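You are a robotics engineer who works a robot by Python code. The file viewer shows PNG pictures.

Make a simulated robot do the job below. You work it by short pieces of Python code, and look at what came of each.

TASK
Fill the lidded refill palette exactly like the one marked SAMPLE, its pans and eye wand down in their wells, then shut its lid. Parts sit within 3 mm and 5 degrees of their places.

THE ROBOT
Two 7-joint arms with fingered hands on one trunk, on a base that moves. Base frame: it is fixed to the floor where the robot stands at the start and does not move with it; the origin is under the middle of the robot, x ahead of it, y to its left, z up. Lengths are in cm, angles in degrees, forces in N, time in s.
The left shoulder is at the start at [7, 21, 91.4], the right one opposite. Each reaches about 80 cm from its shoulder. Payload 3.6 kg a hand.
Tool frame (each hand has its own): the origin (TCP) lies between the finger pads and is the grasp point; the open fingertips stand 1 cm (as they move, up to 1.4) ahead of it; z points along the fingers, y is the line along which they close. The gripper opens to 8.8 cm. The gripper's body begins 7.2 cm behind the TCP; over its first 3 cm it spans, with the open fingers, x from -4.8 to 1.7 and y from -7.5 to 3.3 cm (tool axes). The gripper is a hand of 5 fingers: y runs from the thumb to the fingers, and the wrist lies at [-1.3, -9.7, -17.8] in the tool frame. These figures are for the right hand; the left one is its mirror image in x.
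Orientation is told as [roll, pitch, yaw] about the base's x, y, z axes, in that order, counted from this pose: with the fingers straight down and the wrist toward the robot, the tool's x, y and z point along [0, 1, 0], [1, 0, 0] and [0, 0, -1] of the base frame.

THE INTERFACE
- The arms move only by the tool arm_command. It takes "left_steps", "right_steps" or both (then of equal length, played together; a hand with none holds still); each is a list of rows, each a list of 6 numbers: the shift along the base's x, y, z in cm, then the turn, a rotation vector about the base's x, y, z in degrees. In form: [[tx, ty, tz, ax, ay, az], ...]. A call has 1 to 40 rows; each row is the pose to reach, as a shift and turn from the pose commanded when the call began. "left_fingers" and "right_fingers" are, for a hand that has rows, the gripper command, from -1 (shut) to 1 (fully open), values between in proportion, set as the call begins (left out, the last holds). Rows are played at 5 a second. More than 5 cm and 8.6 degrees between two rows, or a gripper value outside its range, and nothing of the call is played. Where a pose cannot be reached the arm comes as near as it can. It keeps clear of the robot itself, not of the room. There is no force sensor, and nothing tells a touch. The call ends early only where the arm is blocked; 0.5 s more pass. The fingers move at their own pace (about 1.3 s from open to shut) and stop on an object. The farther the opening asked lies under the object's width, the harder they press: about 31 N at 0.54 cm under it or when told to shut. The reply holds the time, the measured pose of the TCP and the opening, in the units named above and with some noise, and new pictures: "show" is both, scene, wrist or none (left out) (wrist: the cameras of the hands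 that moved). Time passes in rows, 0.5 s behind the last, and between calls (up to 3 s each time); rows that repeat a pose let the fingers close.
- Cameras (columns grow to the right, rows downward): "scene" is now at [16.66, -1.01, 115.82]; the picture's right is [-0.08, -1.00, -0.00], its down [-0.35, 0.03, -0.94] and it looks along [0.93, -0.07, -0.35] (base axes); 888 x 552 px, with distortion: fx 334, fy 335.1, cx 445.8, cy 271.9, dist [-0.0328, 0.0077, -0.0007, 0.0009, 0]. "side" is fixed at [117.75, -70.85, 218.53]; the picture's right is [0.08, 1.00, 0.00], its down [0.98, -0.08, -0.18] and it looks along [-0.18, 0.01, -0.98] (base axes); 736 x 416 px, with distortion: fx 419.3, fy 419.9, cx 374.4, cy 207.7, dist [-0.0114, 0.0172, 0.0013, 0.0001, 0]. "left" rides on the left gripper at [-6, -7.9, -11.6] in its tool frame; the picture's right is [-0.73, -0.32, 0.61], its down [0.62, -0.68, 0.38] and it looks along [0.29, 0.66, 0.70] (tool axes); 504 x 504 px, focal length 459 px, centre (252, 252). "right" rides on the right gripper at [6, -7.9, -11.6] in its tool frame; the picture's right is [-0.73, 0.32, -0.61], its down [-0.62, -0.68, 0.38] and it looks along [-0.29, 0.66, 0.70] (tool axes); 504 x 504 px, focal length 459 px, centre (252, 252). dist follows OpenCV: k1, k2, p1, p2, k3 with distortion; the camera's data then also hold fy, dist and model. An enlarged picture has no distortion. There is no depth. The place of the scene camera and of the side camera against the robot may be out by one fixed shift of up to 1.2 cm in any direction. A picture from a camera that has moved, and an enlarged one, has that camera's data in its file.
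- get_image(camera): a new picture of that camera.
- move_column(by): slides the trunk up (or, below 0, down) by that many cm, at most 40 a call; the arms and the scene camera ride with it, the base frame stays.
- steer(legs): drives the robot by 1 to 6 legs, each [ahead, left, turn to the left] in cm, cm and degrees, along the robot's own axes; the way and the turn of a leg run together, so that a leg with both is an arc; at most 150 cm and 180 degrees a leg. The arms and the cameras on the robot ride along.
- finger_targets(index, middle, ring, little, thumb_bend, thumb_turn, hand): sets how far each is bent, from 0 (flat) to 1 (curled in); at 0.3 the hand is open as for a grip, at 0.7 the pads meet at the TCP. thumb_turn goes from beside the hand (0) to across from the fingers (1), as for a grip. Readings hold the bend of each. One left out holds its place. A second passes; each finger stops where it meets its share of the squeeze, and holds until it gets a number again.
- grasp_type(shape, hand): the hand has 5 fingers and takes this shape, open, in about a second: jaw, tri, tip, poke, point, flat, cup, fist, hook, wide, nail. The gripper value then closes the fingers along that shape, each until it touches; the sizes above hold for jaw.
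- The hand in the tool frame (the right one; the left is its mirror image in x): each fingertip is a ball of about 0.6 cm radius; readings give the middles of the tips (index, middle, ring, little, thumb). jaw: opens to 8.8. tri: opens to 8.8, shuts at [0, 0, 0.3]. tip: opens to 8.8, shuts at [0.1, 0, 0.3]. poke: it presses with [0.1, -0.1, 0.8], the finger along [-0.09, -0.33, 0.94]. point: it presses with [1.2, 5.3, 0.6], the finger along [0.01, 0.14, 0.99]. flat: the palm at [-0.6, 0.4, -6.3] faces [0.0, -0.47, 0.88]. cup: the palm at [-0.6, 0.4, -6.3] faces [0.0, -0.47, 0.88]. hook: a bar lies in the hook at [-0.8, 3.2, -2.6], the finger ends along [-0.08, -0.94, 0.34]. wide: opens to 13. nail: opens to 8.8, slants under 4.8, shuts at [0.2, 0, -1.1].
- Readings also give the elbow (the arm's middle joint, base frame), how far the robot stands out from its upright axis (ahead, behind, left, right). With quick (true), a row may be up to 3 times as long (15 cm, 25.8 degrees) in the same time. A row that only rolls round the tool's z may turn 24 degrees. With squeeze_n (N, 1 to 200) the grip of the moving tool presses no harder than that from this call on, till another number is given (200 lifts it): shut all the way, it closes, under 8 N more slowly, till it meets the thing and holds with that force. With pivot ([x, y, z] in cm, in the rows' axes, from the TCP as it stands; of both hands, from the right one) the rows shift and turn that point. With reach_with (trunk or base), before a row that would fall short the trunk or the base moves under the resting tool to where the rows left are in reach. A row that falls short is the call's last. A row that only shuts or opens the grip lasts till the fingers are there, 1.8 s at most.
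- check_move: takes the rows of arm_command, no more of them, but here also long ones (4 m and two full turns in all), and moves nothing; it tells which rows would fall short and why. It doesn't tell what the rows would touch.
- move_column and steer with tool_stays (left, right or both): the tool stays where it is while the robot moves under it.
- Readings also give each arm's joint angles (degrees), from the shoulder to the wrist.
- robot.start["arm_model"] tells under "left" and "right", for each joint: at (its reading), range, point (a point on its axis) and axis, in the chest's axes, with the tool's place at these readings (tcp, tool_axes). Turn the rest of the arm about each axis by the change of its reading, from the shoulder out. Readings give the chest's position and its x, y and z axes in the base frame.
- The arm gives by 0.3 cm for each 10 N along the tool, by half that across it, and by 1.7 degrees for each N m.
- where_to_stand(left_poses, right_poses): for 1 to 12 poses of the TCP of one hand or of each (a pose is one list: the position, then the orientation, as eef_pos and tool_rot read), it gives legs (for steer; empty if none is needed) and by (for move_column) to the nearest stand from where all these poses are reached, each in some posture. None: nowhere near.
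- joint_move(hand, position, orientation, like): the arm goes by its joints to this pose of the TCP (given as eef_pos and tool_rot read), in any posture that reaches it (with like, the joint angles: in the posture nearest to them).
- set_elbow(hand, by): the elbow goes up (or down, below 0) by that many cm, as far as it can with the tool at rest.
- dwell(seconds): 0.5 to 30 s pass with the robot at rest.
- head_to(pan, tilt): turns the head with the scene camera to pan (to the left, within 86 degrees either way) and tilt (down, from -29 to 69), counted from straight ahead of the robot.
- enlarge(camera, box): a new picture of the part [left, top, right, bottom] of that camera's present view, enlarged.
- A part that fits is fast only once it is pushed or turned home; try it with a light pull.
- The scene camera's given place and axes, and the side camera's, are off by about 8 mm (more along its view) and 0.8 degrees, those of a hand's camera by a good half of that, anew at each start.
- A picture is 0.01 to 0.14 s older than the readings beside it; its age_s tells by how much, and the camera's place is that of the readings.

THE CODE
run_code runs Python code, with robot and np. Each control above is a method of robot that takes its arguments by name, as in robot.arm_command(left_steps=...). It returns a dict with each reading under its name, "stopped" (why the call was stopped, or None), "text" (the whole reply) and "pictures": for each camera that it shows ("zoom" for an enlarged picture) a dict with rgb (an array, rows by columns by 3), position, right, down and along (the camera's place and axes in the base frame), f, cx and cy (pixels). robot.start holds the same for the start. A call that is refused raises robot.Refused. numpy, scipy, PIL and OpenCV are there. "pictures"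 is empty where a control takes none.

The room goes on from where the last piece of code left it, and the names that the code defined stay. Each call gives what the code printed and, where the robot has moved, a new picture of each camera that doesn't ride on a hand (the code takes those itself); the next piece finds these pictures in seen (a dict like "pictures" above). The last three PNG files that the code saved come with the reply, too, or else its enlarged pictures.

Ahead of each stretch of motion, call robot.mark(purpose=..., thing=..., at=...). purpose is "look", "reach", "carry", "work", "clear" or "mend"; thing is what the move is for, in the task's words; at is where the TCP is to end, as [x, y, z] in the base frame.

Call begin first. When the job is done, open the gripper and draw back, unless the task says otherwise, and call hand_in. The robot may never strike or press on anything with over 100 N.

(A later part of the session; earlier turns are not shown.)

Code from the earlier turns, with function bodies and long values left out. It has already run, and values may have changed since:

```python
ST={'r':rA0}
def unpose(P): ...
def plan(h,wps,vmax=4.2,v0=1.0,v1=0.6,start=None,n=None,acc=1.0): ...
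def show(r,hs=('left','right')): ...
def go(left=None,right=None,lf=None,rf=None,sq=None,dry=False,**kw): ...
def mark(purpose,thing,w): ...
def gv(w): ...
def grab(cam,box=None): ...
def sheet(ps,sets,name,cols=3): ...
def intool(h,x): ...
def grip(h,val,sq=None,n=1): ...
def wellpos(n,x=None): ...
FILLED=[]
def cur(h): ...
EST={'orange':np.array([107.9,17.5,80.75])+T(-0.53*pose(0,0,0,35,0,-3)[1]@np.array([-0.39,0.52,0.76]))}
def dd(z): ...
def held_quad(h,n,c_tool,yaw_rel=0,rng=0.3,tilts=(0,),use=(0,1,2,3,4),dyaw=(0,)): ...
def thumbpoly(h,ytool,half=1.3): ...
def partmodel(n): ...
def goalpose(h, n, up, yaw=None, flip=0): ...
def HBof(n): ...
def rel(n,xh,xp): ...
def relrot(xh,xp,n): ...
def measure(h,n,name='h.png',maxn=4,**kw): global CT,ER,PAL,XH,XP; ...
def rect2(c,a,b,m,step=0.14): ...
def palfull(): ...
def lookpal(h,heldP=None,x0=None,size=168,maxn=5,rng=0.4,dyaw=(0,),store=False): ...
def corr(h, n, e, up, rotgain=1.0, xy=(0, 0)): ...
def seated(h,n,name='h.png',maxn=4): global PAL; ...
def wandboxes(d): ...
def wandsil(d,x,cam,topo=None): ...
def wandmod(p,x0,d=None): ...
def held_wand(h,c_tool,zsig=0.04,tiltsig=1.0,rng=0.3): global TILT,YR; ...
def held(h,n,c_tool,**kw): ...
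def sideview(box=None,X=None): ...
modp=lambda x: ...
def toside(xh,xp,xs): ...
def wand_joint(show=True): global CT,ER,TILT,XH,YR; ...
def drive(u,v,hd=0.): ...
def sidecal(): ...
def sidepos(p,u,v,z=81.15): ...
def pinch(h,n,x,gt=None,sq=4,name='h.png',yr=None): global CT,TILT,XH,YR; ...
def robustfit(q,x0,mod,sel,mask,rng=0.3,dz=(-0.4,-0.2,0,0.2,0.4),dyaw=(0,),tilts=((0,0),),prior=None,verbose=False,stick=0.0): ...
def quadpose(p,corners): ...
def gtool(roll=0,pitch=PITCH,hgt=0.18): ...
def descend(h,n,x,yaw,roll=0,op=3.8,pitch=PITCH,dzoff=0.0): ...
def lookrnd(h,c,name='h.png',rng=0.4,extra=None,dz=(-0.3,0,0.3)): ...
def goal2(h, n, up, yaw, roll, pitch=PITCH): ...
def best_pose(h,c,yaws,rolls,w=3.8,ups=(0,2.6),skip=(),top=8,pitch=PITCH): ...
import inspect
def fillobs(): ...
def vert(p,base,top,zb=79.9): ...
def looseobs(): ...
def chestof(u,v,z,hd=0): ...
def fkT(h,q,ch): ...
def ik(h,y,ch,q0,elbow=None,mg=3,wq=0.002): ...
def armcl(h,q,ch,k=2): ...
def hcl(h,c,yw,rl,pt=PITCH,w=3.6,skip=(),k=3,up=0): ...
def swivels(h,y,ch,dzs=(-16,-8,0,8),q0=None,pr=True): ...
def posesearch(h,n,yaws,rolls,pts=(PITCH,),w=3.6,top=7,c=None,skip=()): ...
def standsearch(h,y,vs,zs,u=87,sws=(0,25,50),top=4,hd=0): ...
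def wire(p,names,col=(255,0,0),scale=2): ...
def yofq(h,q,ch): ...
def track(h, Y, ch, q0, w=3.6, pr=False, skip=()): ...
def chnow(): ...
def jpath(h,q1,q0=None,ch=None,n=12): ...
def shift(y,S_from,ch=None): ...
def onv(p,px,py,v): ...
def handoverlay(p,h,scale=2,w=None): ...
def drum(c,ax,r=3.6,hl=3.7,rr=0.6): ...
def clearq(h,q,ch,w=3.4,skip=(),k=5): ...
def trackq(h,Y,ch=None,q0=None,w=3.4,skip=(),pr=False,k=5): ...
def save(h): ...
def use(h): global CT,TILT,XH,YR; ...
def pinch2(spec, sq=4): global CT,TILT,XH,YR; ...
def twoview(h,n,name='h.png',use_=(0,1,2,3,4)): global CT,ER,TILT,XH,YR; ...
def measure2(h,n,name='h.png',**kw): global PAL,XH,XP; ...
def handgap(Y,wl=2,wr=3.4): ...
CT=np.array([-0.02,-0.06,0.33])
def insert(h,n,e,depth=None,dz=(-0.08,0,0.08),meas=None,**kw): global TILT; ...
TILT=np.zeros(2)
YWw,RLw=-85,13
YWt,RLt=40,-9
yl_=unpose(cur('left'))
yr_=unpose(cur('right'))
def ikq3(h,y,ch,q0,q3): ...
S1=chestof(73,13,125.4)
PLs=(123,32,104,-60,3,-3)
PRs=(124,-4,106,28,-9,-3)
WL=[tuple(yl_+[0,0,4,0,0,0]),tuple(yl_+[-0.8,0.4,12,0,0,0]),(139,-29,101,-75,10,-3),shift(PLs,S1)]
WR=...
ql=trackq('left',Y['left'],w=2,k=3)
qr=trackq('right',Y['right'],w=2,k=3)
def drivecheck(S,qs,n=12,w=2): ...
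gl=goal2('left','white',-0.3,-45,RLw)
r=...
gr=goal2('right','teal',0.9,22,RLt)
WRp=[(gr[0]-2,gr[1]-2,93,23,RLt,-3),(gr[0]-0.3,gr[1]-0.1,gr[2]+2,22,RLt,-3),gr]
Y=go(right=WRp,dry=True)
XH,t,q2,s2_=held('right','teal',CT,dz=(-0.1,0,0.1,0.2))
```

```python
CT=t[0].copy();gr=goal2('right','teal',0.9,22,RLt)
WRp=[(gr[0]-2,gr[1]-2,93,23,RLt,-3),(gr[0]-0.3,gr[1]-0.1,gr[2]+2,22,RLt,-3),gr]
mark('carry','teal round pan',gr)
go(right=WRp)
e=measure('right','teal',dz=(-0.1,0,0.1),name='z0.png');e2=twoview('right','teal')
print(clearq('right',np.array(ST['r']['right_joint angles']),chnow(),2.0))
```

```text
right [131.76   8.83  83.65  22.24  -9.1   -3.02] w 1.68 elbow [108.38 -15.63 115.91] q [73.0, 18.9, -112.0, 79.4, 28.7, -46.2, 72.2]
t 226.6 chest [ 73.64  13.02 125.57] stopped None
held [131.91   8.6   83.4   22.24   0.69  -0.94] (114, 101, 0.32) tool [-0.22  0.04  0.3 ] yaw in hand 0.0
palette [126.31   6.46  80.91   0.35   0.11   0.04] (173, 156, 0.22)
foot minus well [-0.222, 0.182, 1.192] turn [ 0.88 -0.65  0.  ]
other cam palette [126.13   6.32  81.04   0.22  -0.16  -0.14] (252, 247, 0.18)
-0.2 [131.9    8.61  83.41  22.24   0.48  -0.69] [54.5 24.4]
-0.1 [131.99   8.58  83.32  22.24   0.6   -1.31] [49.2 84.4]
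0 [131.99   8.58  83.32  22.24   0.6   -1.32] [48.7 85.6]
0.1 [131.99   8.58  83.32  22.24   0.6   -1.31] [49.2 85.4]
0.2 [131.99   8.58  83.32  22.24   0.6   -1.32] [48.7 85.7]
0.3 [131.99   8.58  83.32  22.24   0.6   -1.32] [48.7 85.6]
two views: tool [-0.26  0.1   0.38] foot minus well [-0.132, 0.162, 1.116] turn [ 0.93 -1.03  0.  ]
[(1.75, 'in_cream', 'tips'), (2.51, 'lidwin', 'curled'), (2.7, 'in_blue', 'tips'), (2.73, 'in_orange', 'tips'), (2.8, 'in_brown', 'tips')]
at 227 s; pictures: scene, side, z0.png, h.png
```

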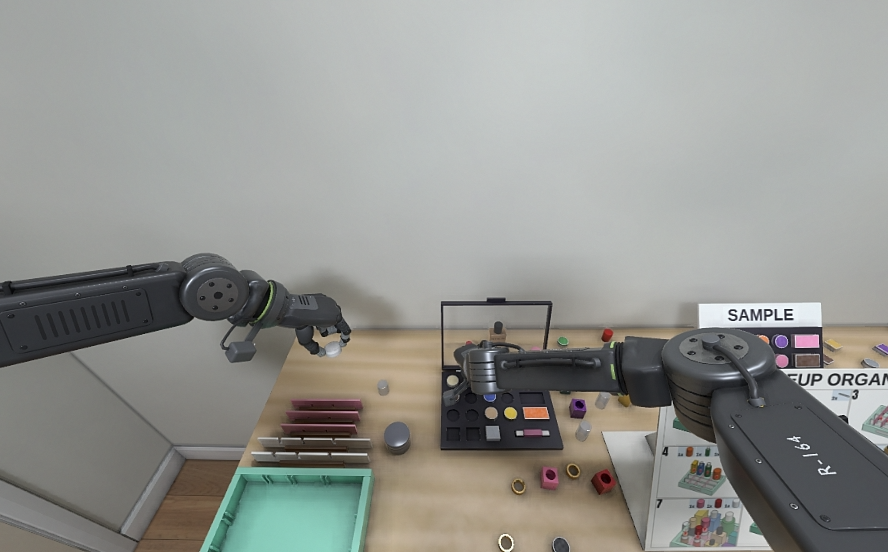

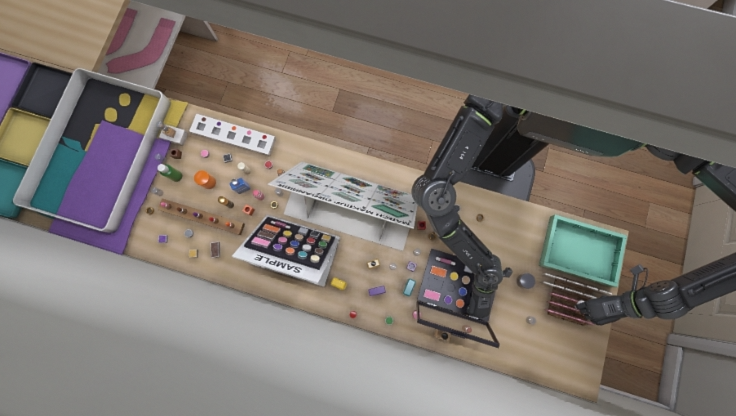

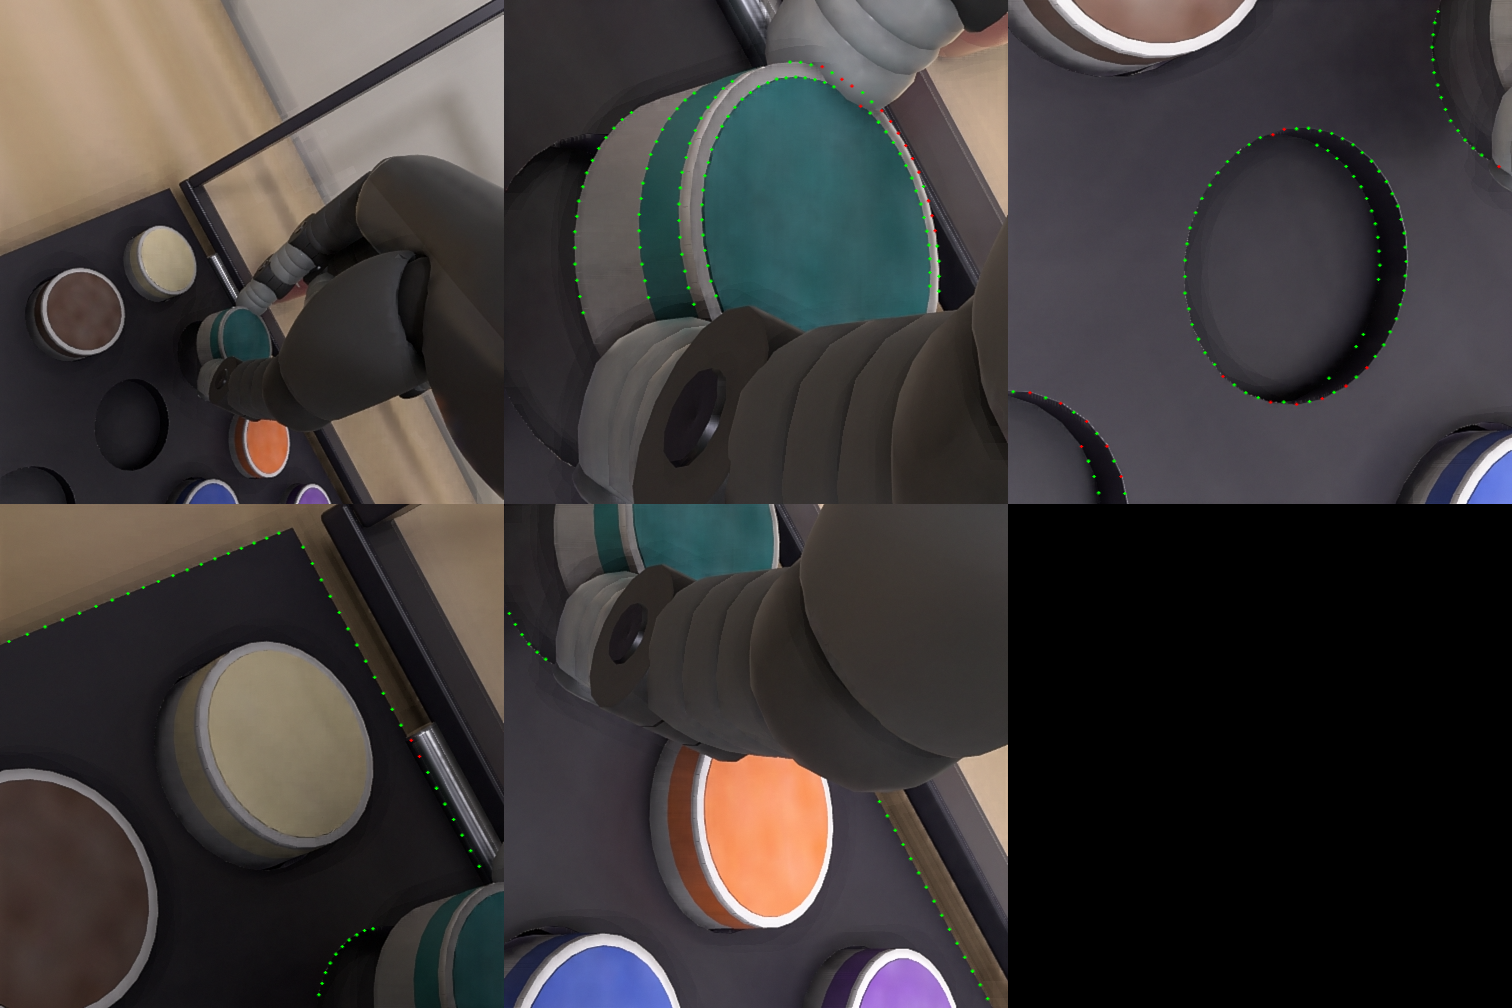

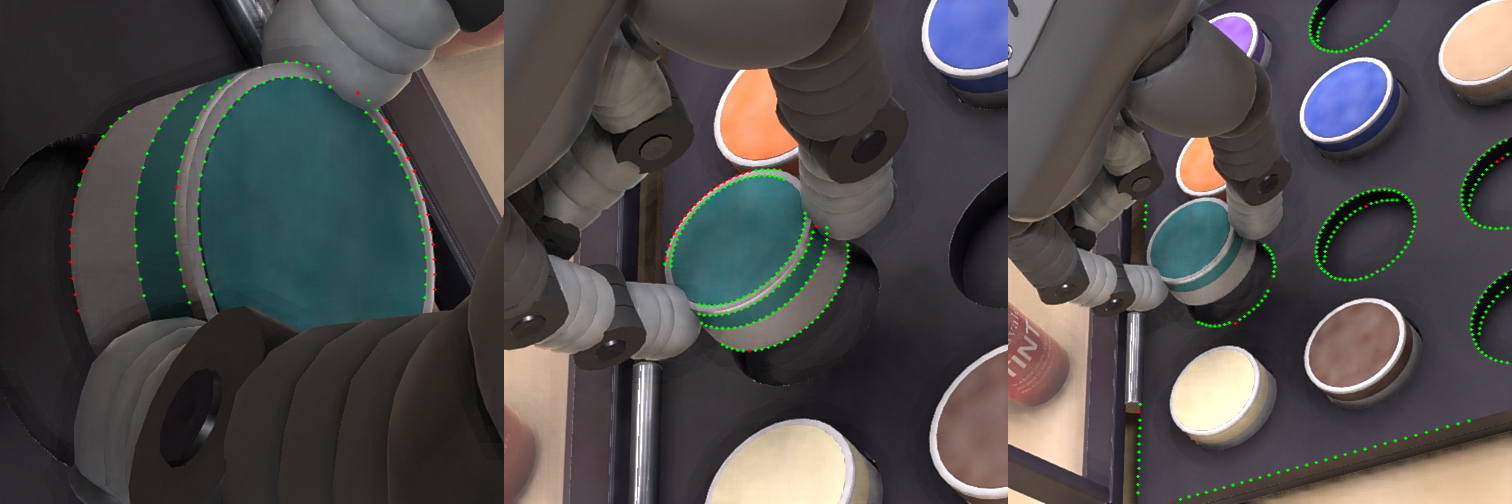

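```python
src=inspect.getsource(twoview).replace("        print(t,x,np.round(sc,1))\n","").replace("print('two views: tool',CT,","print('two views: score',round(best[0]),'tool',CT,")
exec(src)
def M2(h,n): return lambda name,**k: measure2(h,n,name=name,use_=k.get('use',(0,1,2,3,4)))
e=insert('right','teal',e2,meas=M2('right','teal'),depth=0.36)
```

```text
t 227.6 right [131.93   8.61  82.79  22.16  -9.67  -1.75] moved [ 0.17 -0.21 -0.87] asked [ 0.16 -0.13 -0.99] w 1.68
palette [126.22   6.44  81.01   0.19   0.07   0.02] (224, 194, 0.32)
other cam palette [126.13   6.31  81.05   0.23  -0.13  -0.13] (228, 223, 0.16)
two views: score 130 tool [-0.25  0.1   0.37] foot minus well [0.081, -0.045, 0.156] turn [-0.04  0.01  0.  ]
t 228.5 right [131.9    8.61  82.34  22.18  -9.68  -1.75] moved [-0.04 -0.   -0.45] asked [-0.06  0.03 -0.52] w 1.68
palette [126.23   6.39  80.96   0.29   0.09   0.  ] (158, 136, 0.19)
other cam palette [126.12   6.32  81.06   0.23  -0.11  -0.11] (223, 218, 0.15)
two views: score 120 tool [-0.26  0.1   0.38] foot minus well [0.048, -0.012, -0.252] turn [-0.27  0.06  0.  ]
at 229 s; pictures: scene, side, z0.png, h.png
```

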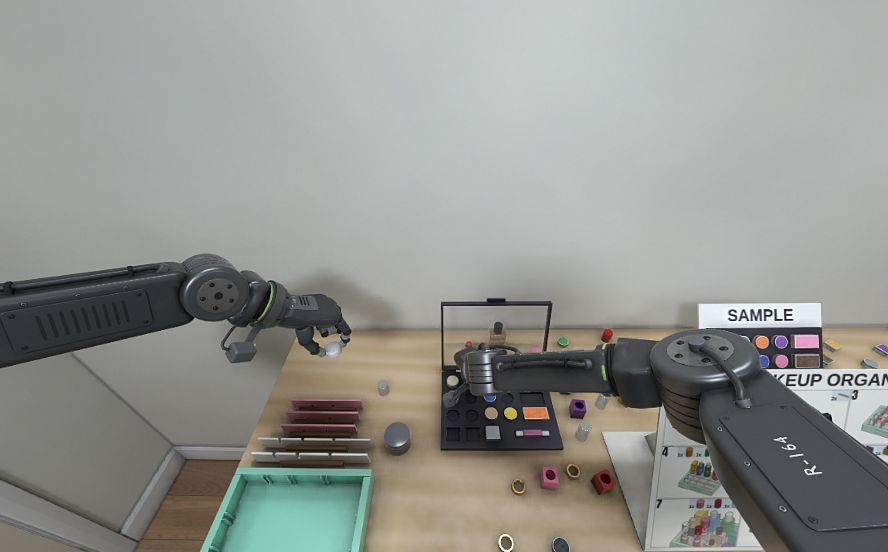

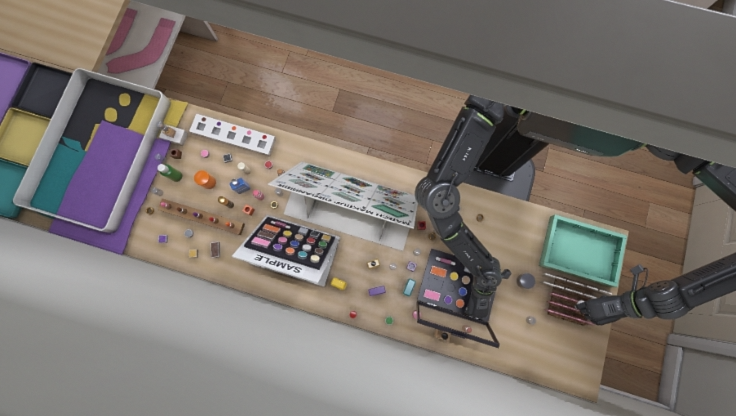

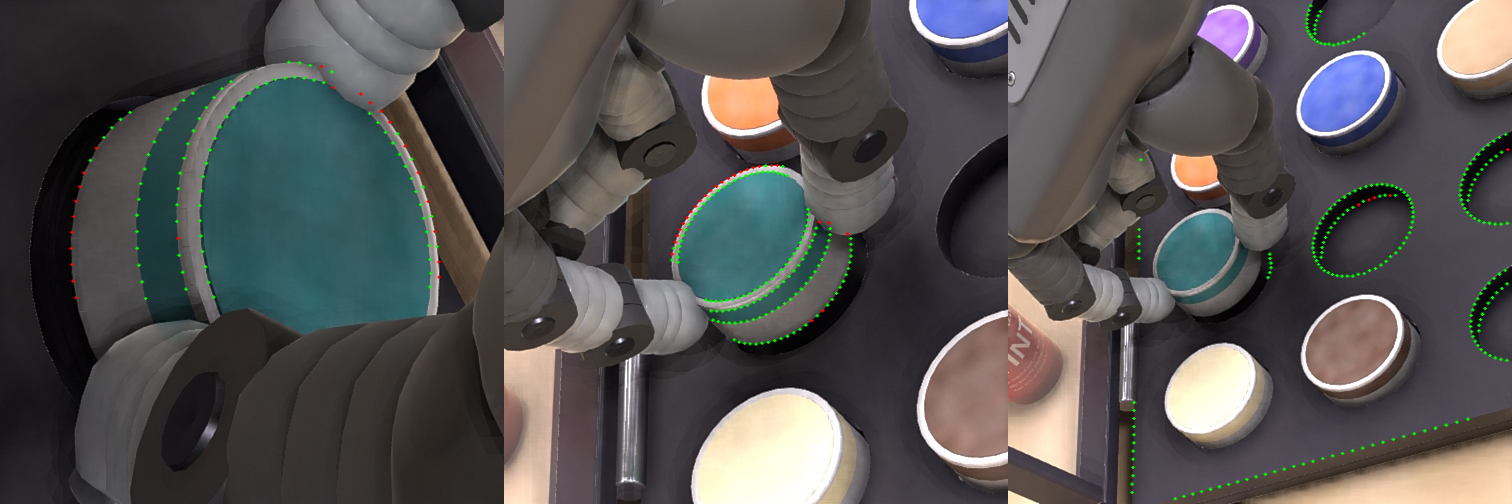

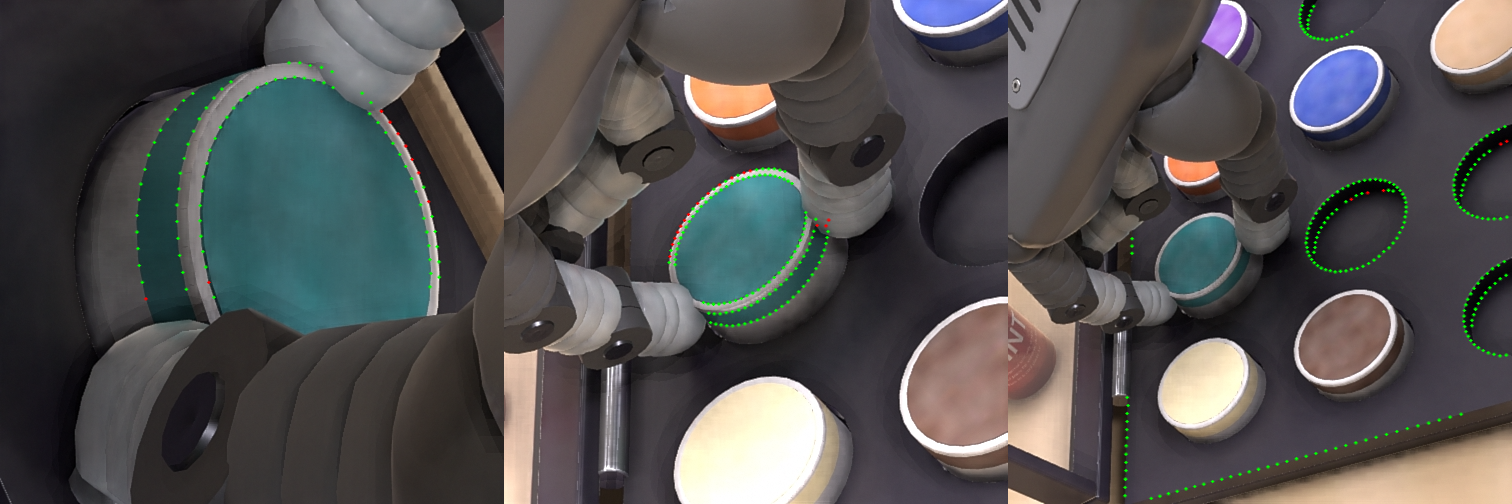

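```python
mark('clear','teal round pan',unpose(cur('right')))
grip('right',gv(3.3))
def seated2(h,n,**k):
    global CT,TILT
    CT=intool(h,np.r_[wellpos(n)+[0,0,0.83],0,0,0])[0];TILT=np.zeros(2)
    return measure2(h,n,use_=(0,1,2,3),**k)
e=seated2('right','teal')
FILLED.append('teal');fillobs();PAL=np.array([126.17,6.36,81.05,0.22,0,0])
y=unpose(cur('right'))
WR=[tuple(y+[-0.3,0,3,0,0,0]),(129.5,6,92,28,-8,-3),(126,-4,101,45,-4,-3),(124,-14,105,60,0,-3)]
use('left');gl=goal2('left','white',0.9,-45,RLw)
WL=[(123.5,29,101,-57,5,-3),(126,15,90,-48,11,-3),(gl[0]-0.2,gl[1]+0.4,gl[2]+2,-45,RLw,-3),gl]
Y=go(left=WL,right=WR,dry=True,v0=0.7);qr=trackq('right',Y['right']);trackq('left',Y['left'],w=2);handgap(Y)
```

```text
t 230.1 w 3.39 tips [0.06, 2.26, 0.35] [-0.02, -2.46, 0.21] [131.88   8.57  82.07  22.16  -9.68  -1.67]
palette [126.24   6.35  80.81   0.28   0.07   0.02] (207, 166, 0.36)
other cam palette [126.13   6.33  81.05   0.24  -0.11  -0.13] (218, 213, 0.17)
two views: score 45 tool [-0.26  0.15  0.45] foot minus well [0.11, 0.012, -0.437] turn [ 0.8  -1.57  0.  ]
13 rows; every row is in reach
right 13 worst [(0.65, 'in_teal', 'tips', 0), (1.72, 'in_cream', 'tips', 0), (1.73, 'in_blue', 'tips', 0), (1.86, 'lidwin', 'curled', 0), (2.17, 'in_orange', 'tips', 0)] end q [100, 69, -109, 101, 118, -47, -42] [ 94. -36. 127.]
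left 13 worst [(1.6, 'in_brown', 'tips', 12), (1.69, 'in_blue', 'tips', 12), (1.84, 'in_teal', 'tips', 12), (2.58, 'in_orange', 'tips', 12), (3.7, 'palette', 'curled', 12)] end q [68, 13, -107, 79, 27, -42, 52] [109.  38. 113.]
gap between hands 12.2 5
at 230 s; pictures: scene, side, h.png
```

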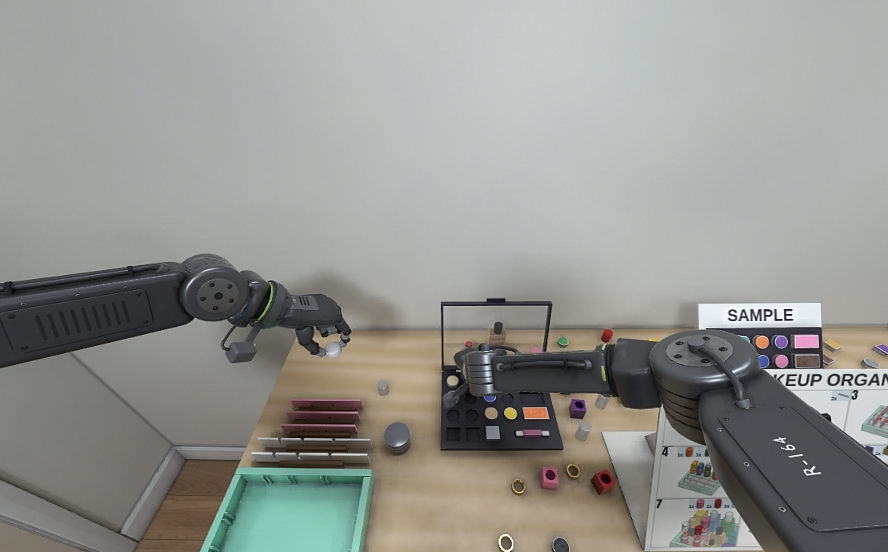

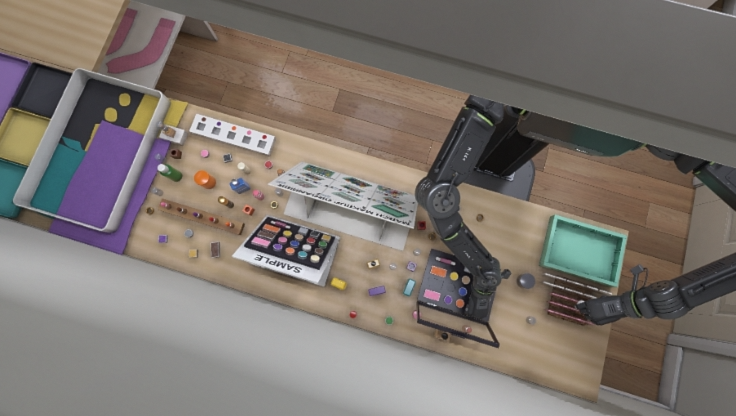

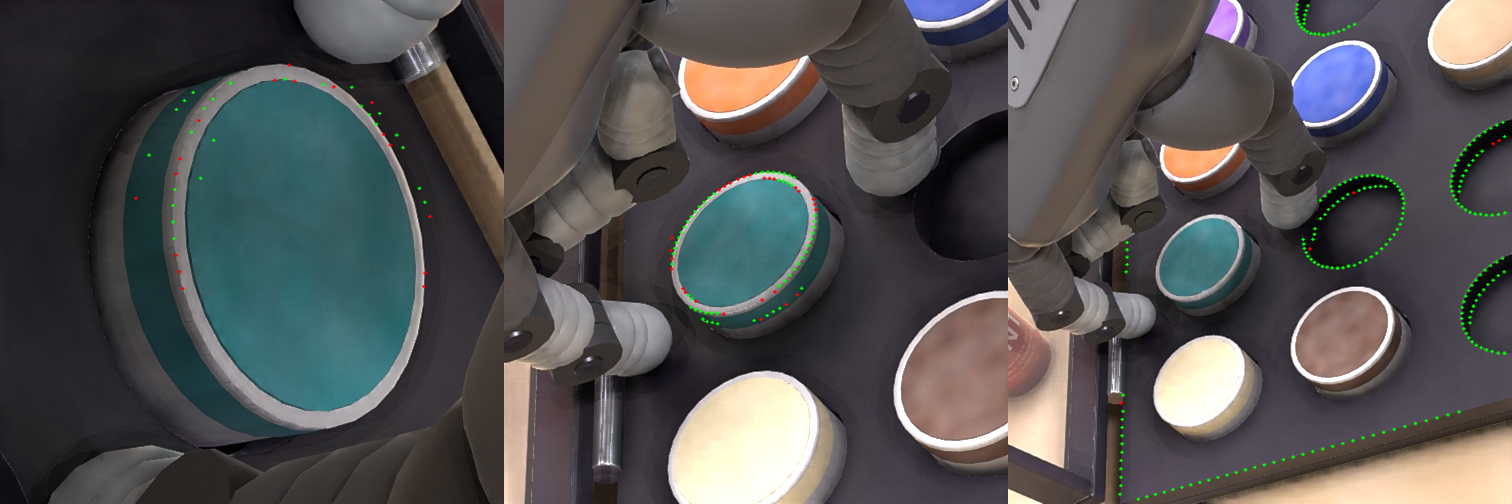

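```python
FILLED.remove('teal');PAL=np.r_[XP[:4],0,0];e=seated2('right','teal',name='z1.png');FILLED.append('teal');PAL=np.array([126.17,6.36,81.05,0.22,0,0])
if e[2]<-0.4 and np.abs(ER).max()<1.5:
    mark('carry','white round pan',gl)
    go(left=WL,right=WR,v0=0.7);use('left')
    e=measure('left','white',dz=(-0.1,0,0.1,0.2),name='z0.png');e2=twoview('left','white')
```

```text
palette [126.24   6.35  80.81   0.28   0.07   0.02] (204, 165, 0.33)
other cam palette [126.13   6.32  81.04   0.23  -0.13  -0.13] (219, 209, 0.14)
two views: score 147 tool [-0.2   0.12  0.48] foot minus well [0.037, 0.028, -0.483] turn [-0.43 -0.45  0.  ]
left [128.     7.96  83.39 -45.18  13.19  -2.92] w 2.03 elbow [108.27  37.83 113.69] q [67.9, 12.7, -107.4, 78.6, 26.8, -41.8, 52.5]
right [123.97 -13.99 105.09  59.68   0.2   -3.27] w 3.33 elbow [ 93.43 -35.85 127.88] q [102.3, 69.2, -111.7, 101.6, 118.0, -45.5, -41.3]
t 233.9 chest [ 73.57  12.84 126.01] stopped None
held [128.13   8.05  83.17 -45.18  -0.6   -1.42] (100, 82, 0.41) tool [0.11 0.02 0.26] yaw in hand 0.0
palette [126.17   6.33  81.     0.09  -0.03  -0.19] (480, 454, 0.23)
foot minus well [0.029, -0.262, 0.862] turn [-1.4  -0.38  0.  ]
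other cam palette [126.07   6.54  80.98   0.32   0.11   0.05] (286, 283, 0.13)
two views: score 75 tool [0.17 0.12 0.4 ] foot minus well [0.188, -0.269, 0.744] turn [-1.2  -1.14  0.  ]
at 234 s; pictures: scene, side, z1.png, z0.png, h.png
```

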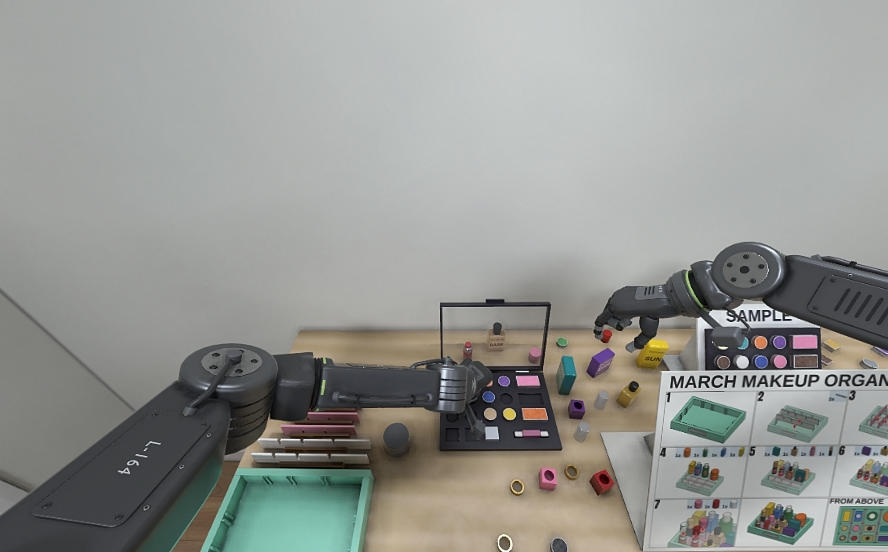

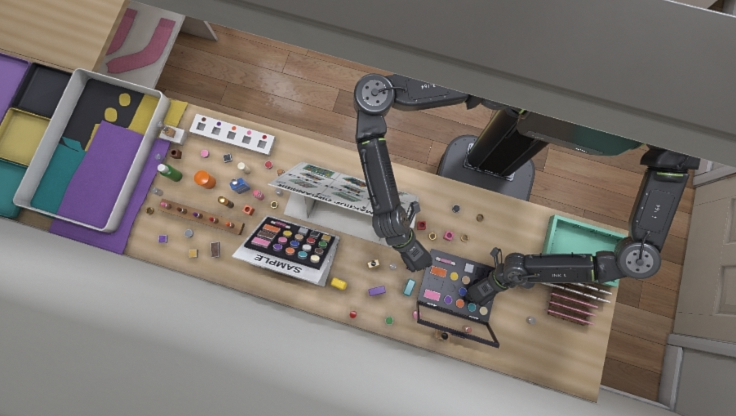

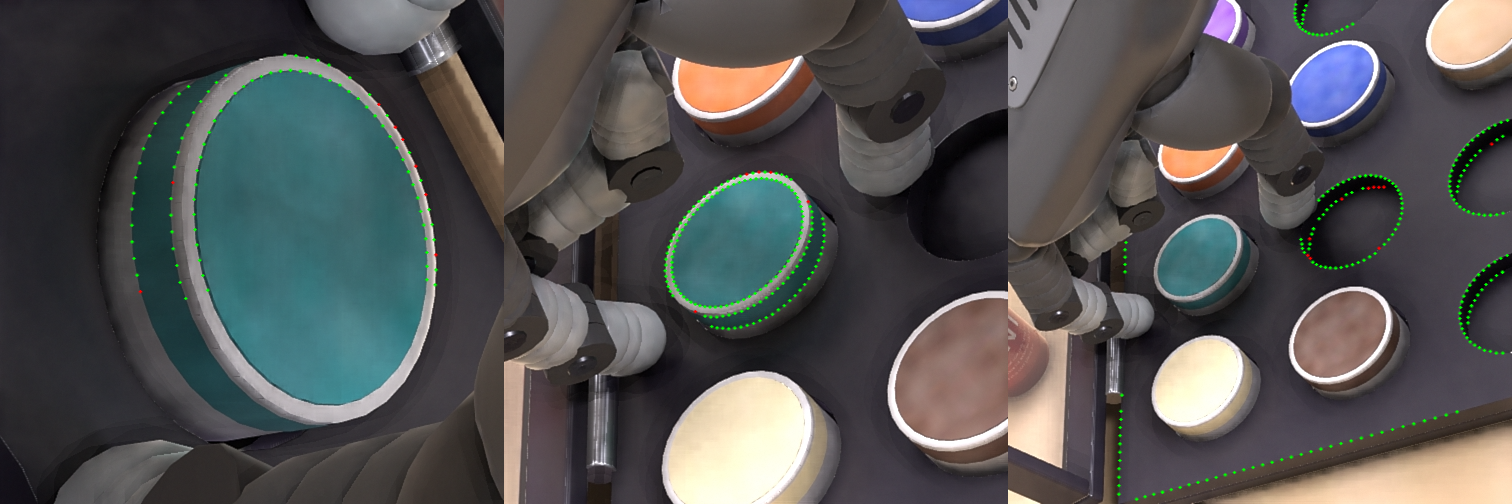

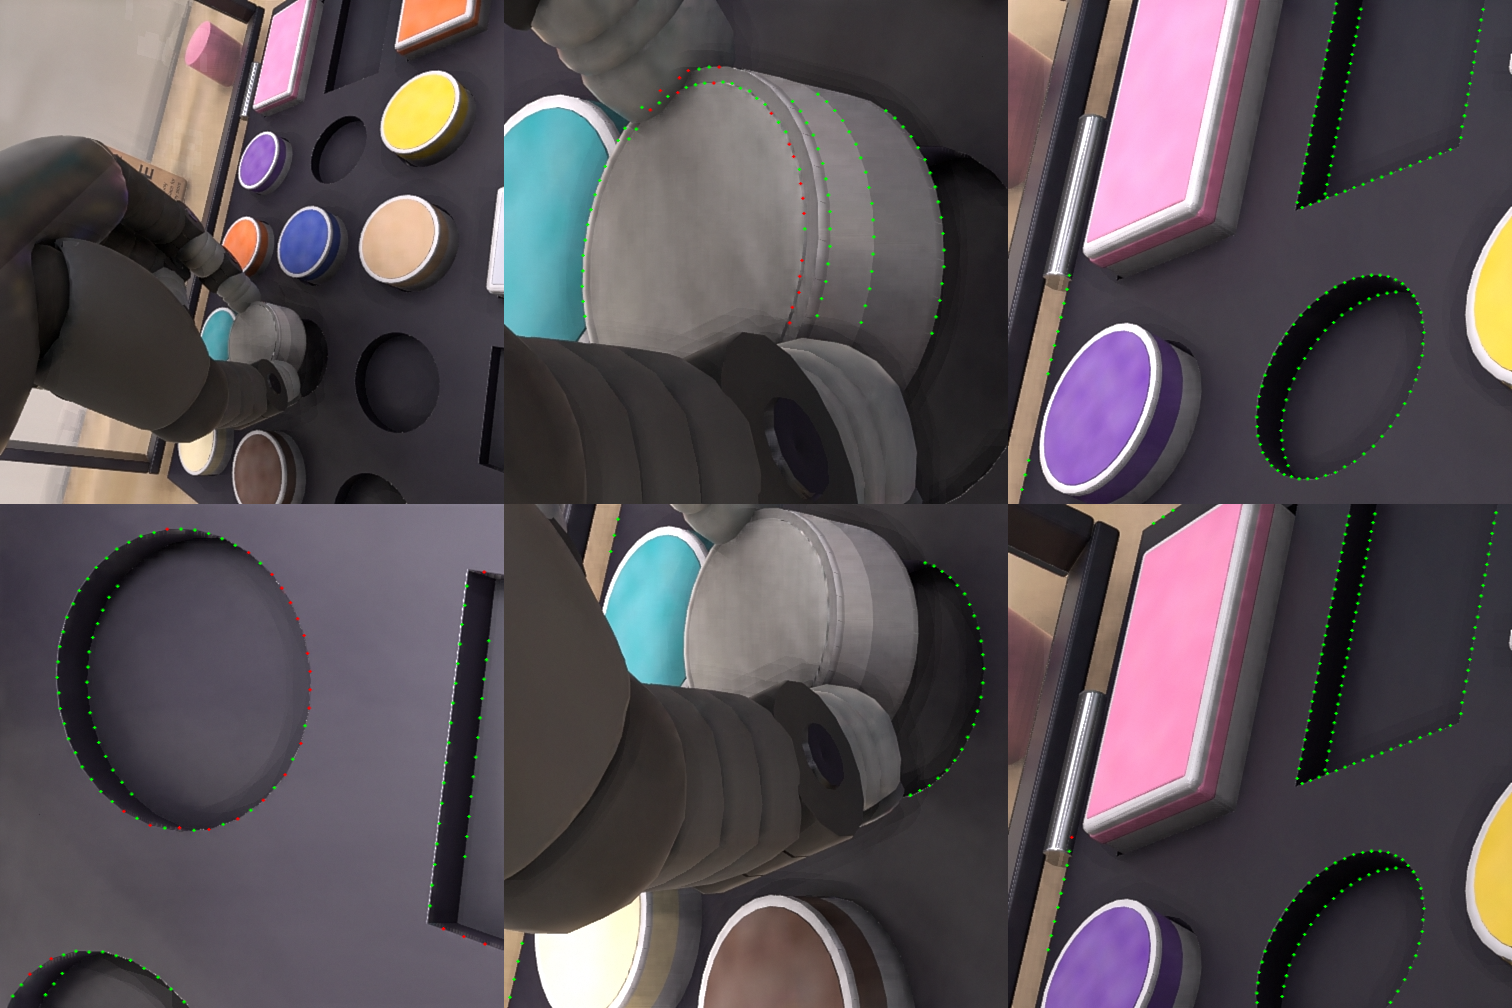

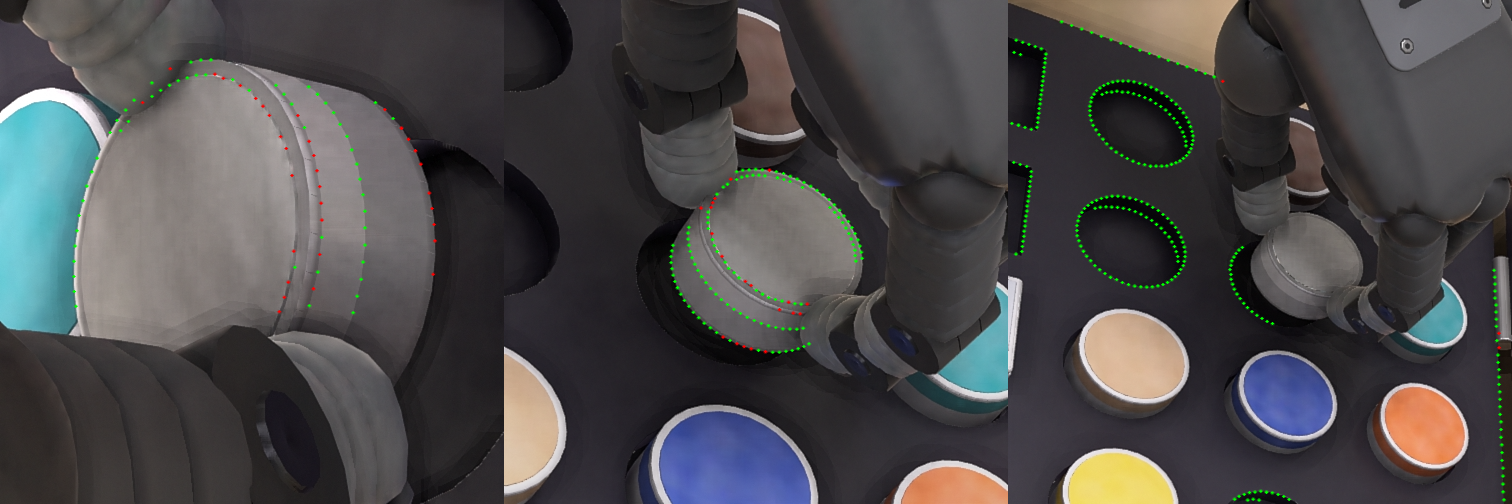

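```python
e=insert('left','white',e2,meas=M2('left','white'),depth=0.36)
```

```text
t 234.8 left [127.74   8.17  82.85 -45.14  13.19  -1.33] moved [-0.26  0.21 -0.54] asked [-0.15  0.23 -0.61] w 2.03
palette [126.1    6.39  81.     0.15  -0.01  -0.1 ] (394, 366, 0.26)
other cam palette [126.07   6.51  80.98   0.3    0.13   0.01] (240, 237, 0.12)
two views: score 77 tool [0.17 0.12 0.4 ] foot minus well [-0.024, -0.091, 0.205] turn [-0.51 -0.3   0.  ]
t 236.0 left [127.89   8.22  82.23 -45.11  13.15  -1.28] moved [ 0.15  0.05 -0.62] asked [ 0.02  0.06 -0.57] w 2.27
palette [126.19   6.28  80.92   0.19  -0.02  -0.07] (362, 331, 0.31)
other cam palette [126.07   6.51  80.97   0.29   0.12   0.05] (240, 237, 0.14)
two views: score 81 tool [0.19 0.14 0.35] foot minus well [0.01, 0.082, -0.287] turn [0.45 1.84 0.  ]
at 236 s; pictures: scene, side, z0.png, h.png
```

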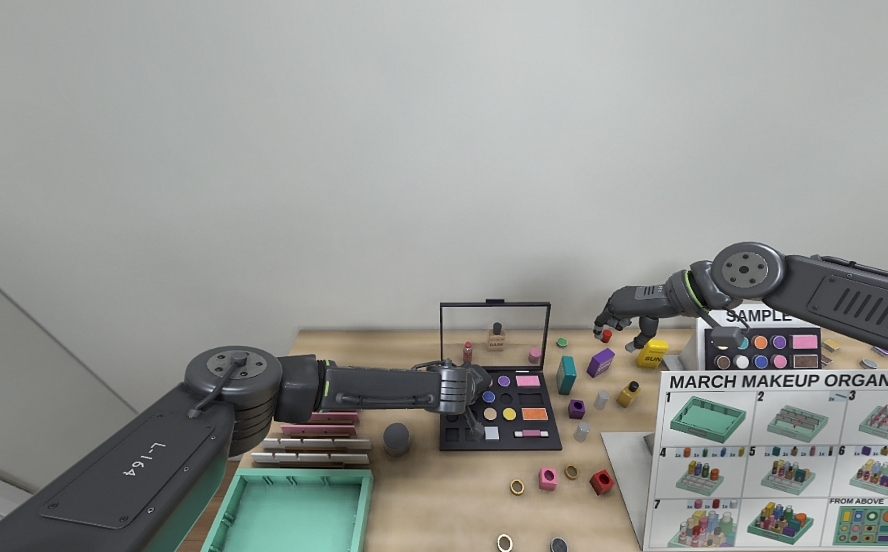

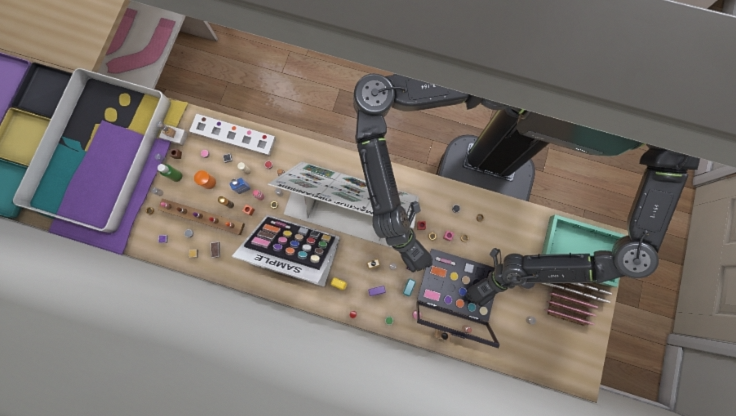

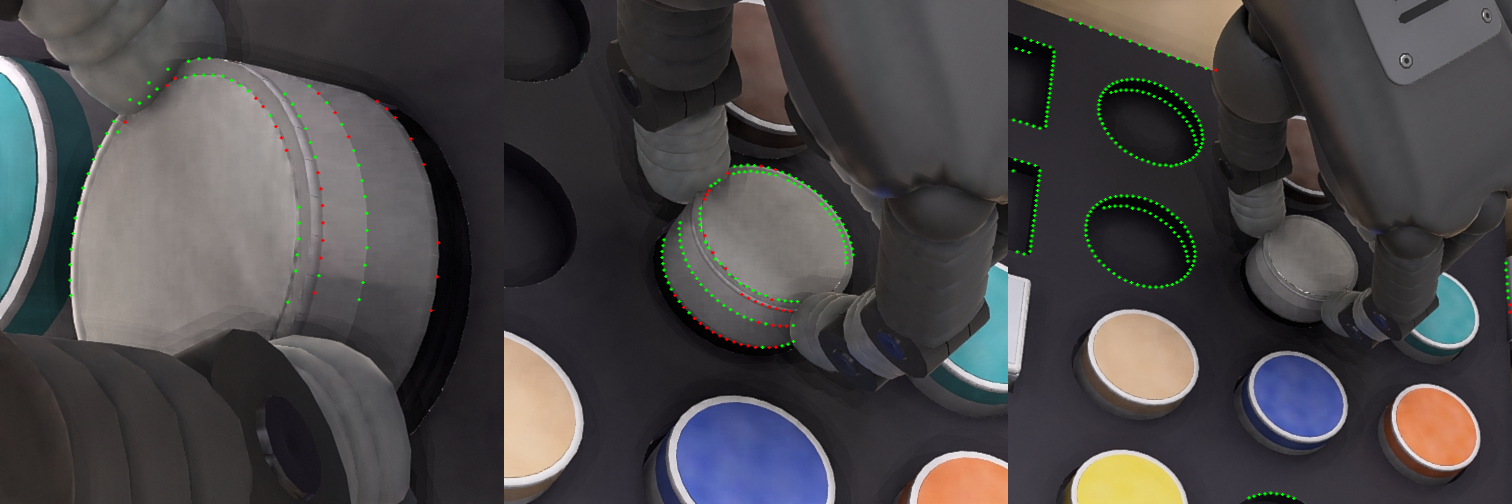

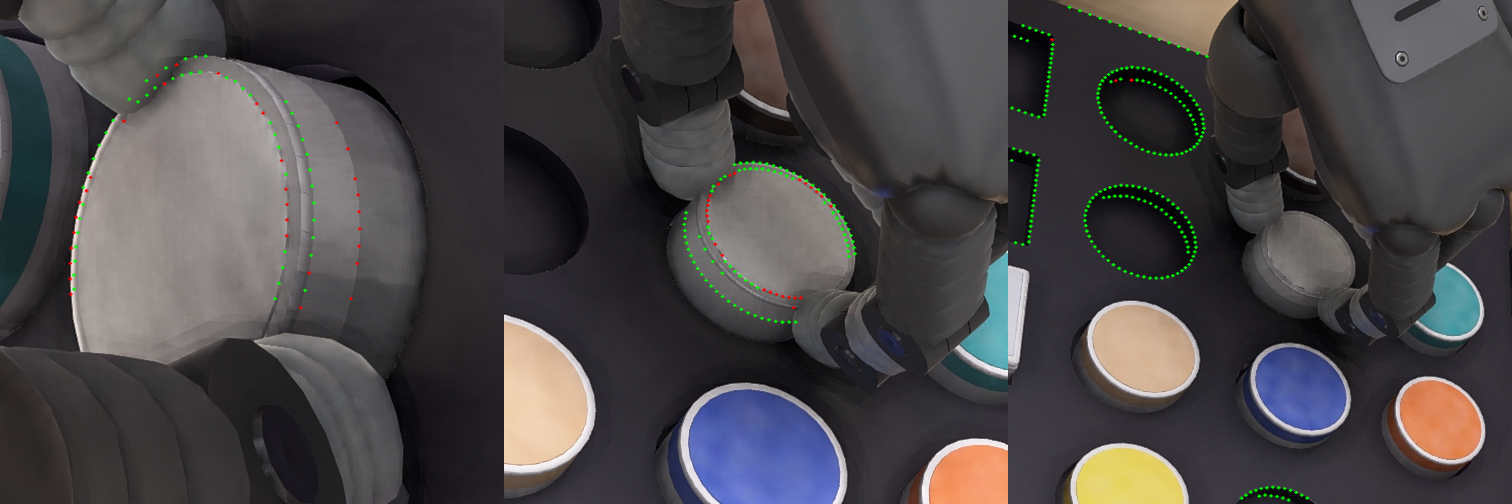

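```python
mark('clear','white round pan',unpose(cur('left')))
grip('left',gv(3.15));seated('left','white',name='z0.png');e=seated2('left','white');FILLED.append('white');fillobs();PAL=np.array([126.17,6.36,81.05,0.22,0,0])
posesearch('left','green',range(-60,61,5),range(-15,26,5),w=3.4,top=6)
for h in('right','left'):
    for n,yws in(('goldsq',(20,110,-70)),('blacksq',(33,-57,123)),('brownrect',(22,))):
        print(h,n)
        for yw in yws:
            out=sorted([(hcl(h,EST[n],yw,rl,w=6 if n=='brownrect' else 3.6,skip=('pan_'+n,)),yw,rl) for rl in range(-20,21,10)],key=lambda a:-a[0][0][0])
            for a in out[:2]: print('   ',a[1:],a[0])
```

```text
t 237.7 w 3.12 tips [-0.07, 2.18, 0.29] [0.03, -2.3, 0.23] [127.9    8.22  82.25 -45.13  13.15  -1.29]
palette [126.18   6.28  80.94   0.18  -0.03  -0.08] (368, 335, 0.29)
white top minus well [-0.269, 0.049, 1.082] turn [1.41 0.56 0.  ] (92, 78, 0.49)
palette [126.18   6.28  80.94   0.18  -0.03  -0.08] (368, 334, 0.27)
other cam palette [126.07   6.52  80.97   0.32   0.14   0.05] (241, 238, 0.14)
two views: score 81 tool [0.09 0.13 0.52] foot minus well [0.033, 0.038, -0.473] turn [ 0.28 -0.63  0.  ]
left green
   (2.92, 60, -5, -3.0, [(2.92, 'lidwin', 'palm'), (2.95, 'lidR', 'palm'), (3.0, 'wall', 'index')])
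   (2.35, 40, -10, -3.0, [(2.35, 'lidwin', 'palm'), (2.37, 'lidR', 'palm'), (2.43, 'wall', 'index')])
   (1.81, -30, 25, -3.0, [(1.81, 'tealbox', 'flange'), (1.85, 'wall', 'curled'), (2.36, 'purplebox', 'cam')])
   (1.73, 20, -5, -3.0, [(1.73, 'wall', 'index'), (2.39, 'tealbox', 'flange'), (2.5, 'lidwin', 'palm')])
   (1.64, -10, 25, -3.0, [(1.64, 'wall', 'curled'), (2.19, 'purplebox', 'cam'), (2.93, 'goldcap', 'cam')])
   (1.53, 0, 0, -3.0, [(1.53, 'wall', 'index'), (2.28, 'lidwin', 'palm'), (2.29, 'lidR', 'palm')])
right goldsq
    (20, -10) [(2.64, 'pan_greyround', 'tips'), (3.02, 'wall', 'curled'), (3.28, 'lip1', 'cam')]
    (20, 0) [(2.58, 'pan_greyround', 'tips'), (2.79, 'wall', 'curled'), (4.59, 'lip1', 'cam')]
    (110, -20) [(2.81, 'wall', 'wrist'), (2.88, 'pan_brownrect', 'index'), (4.26, 'pan_greyround', 'thumb')]
    (110, -10) [(-0.15, 'wall', 'wrist'), (2.92, 'pan_brownrect', 'index'), (4.65, 'pan_greyround', 'thumb')]
    (-70, 10) [(2.75, 'pan_brownrect', 'thumb'), (2.92, 'pan_greyround', 'curled'), (4.07, 'wall', 'cam')]
    (-70, 20) [(2.0, 'pan_greyround', 'curled'), (2.7, 'pan_brownrect', 'thumb'), (3.79, 'lip1', 'flange')]
right blacksq
    (33, 10) [(1.91, 'holder', 'thumb'), (2.54, 'orangejar', 'palm'), (4.24, 'creamtube', 'index')]
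    (33, 0) [(1.74, 'holder', 'thumb'), (3.44, 'orangejar', 'curled'), (3.78, 'creamtube', 'index')]
    (-57, -10) [(2.66, 'creamtube', 'thumb'), (2.79, 'holder', 'tips'), (4.34, 'pan_pink', 'tips')]
    (-57, 0) [(2.53, 'holder', 'thumb'), (3.75, 'creamtube', 'thumb'), (4.23, 'pan_pink', 'curled')]
    (123, -10) [(2.4, 'holder', 'index'), (2.75, 'creamtube', 'curled'), (3.83, 'pan_pink', 'thumb')]
    (123, 0) [(2.23, 'creamtube', 'curled'), (2.62, 'holder', 'index'), (4.06, 'pan_pink', 'thumb')]
right brownrect
    (22, 10) [(2.63, 'rack', 'thumb'), (3.14, 'pan_goldsq', 'curled'), (3.82, 'lip1', 'thumb')]
    (22, 0) [(2.5, 'rack', 'thumb'), (3.76, 'lip1', 'thumb'), (4.07, 'pan_goldsq', 'curled')]
left goldsq
    (20, -10) [(2.64, 'pan_greyround', 'tips'), (3.15, 'pan_brownrect', 'curled'), (3.38, 'wall', 'index')]
    (20, 0) [(2.58, 'pan_greyround', 'tips'), (3.17, 'wall', 'index'), (4.08, 'pan_brownrect', 'curled')]
    (110, -20) [(-0.19, 'wall', 'cam'), (2.52, 'pan_greyround', 'curled'), (2.91, 'pan_brownrect', 'index')]
    (110, -10) [(-2.6, 'wall', 'cam'), (2.94, 'pan_brownrect', 'index'), (3.4, 'pan_greyround', 'curled')]
    (-70, 10) [(2.75, 'pan_brownrect', 'thumb'), (2.77, 'wall', 'curled'), (3.43, 'lip1', 'cam')]
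    (-70, 20) [(1.63, 'lip1', 'cam'), (2.7, 'pan_brownrect', 'thumb'), (2.99, 'goldtube', 'cam')]
left blacksq
    (33, 20) [(2.07, 'holder', 'thumb'), (3.32, 'creamtube', 'curled'), (3.46, 'orangejar', 'palm')]
    (33, 10) [(1.91, 'holder', 'thumb'), (2.82, 'creamtube', 'curled'), (4.51, 'orangejar', 'palm')]
    (-57, -10) [(2.66, 'creamtube', 'thumb'), (2.79, 'holder', 'tips'), (3.43, 'orangejar', 'palm')]
    (-57, 0) [(2.53, 'holder', 'thumb'), (3.61, 'creamtube', 'curled'), (3.84, 'orangejar', 'curled')]
    (123, 10) [(2.76, 'holder', 'curled'), (3.17, 'creamtube', 'index'), (3.22, 'orangejar', 'cam')]
    (123, 0) [(2.17, 'holder', 'curled'), (4.03, 'creamtube', 'index'), (4.06, 'pan_pink', 'thumb')]
left brownrect
    (22, 20) [(2.74, 'rack', 'thumb'), (3.47, 'lip3', 'cam'), (3.91, 'lip1', 'thumb')]
    (22, 10) [(2.63, 'rack', 'thumb'), (3.82, 'lip1', 'thumb'), (4.43, 'lip2', 'cam')]
at 238 s; pictures: scene, side, z0.png, h.png
```

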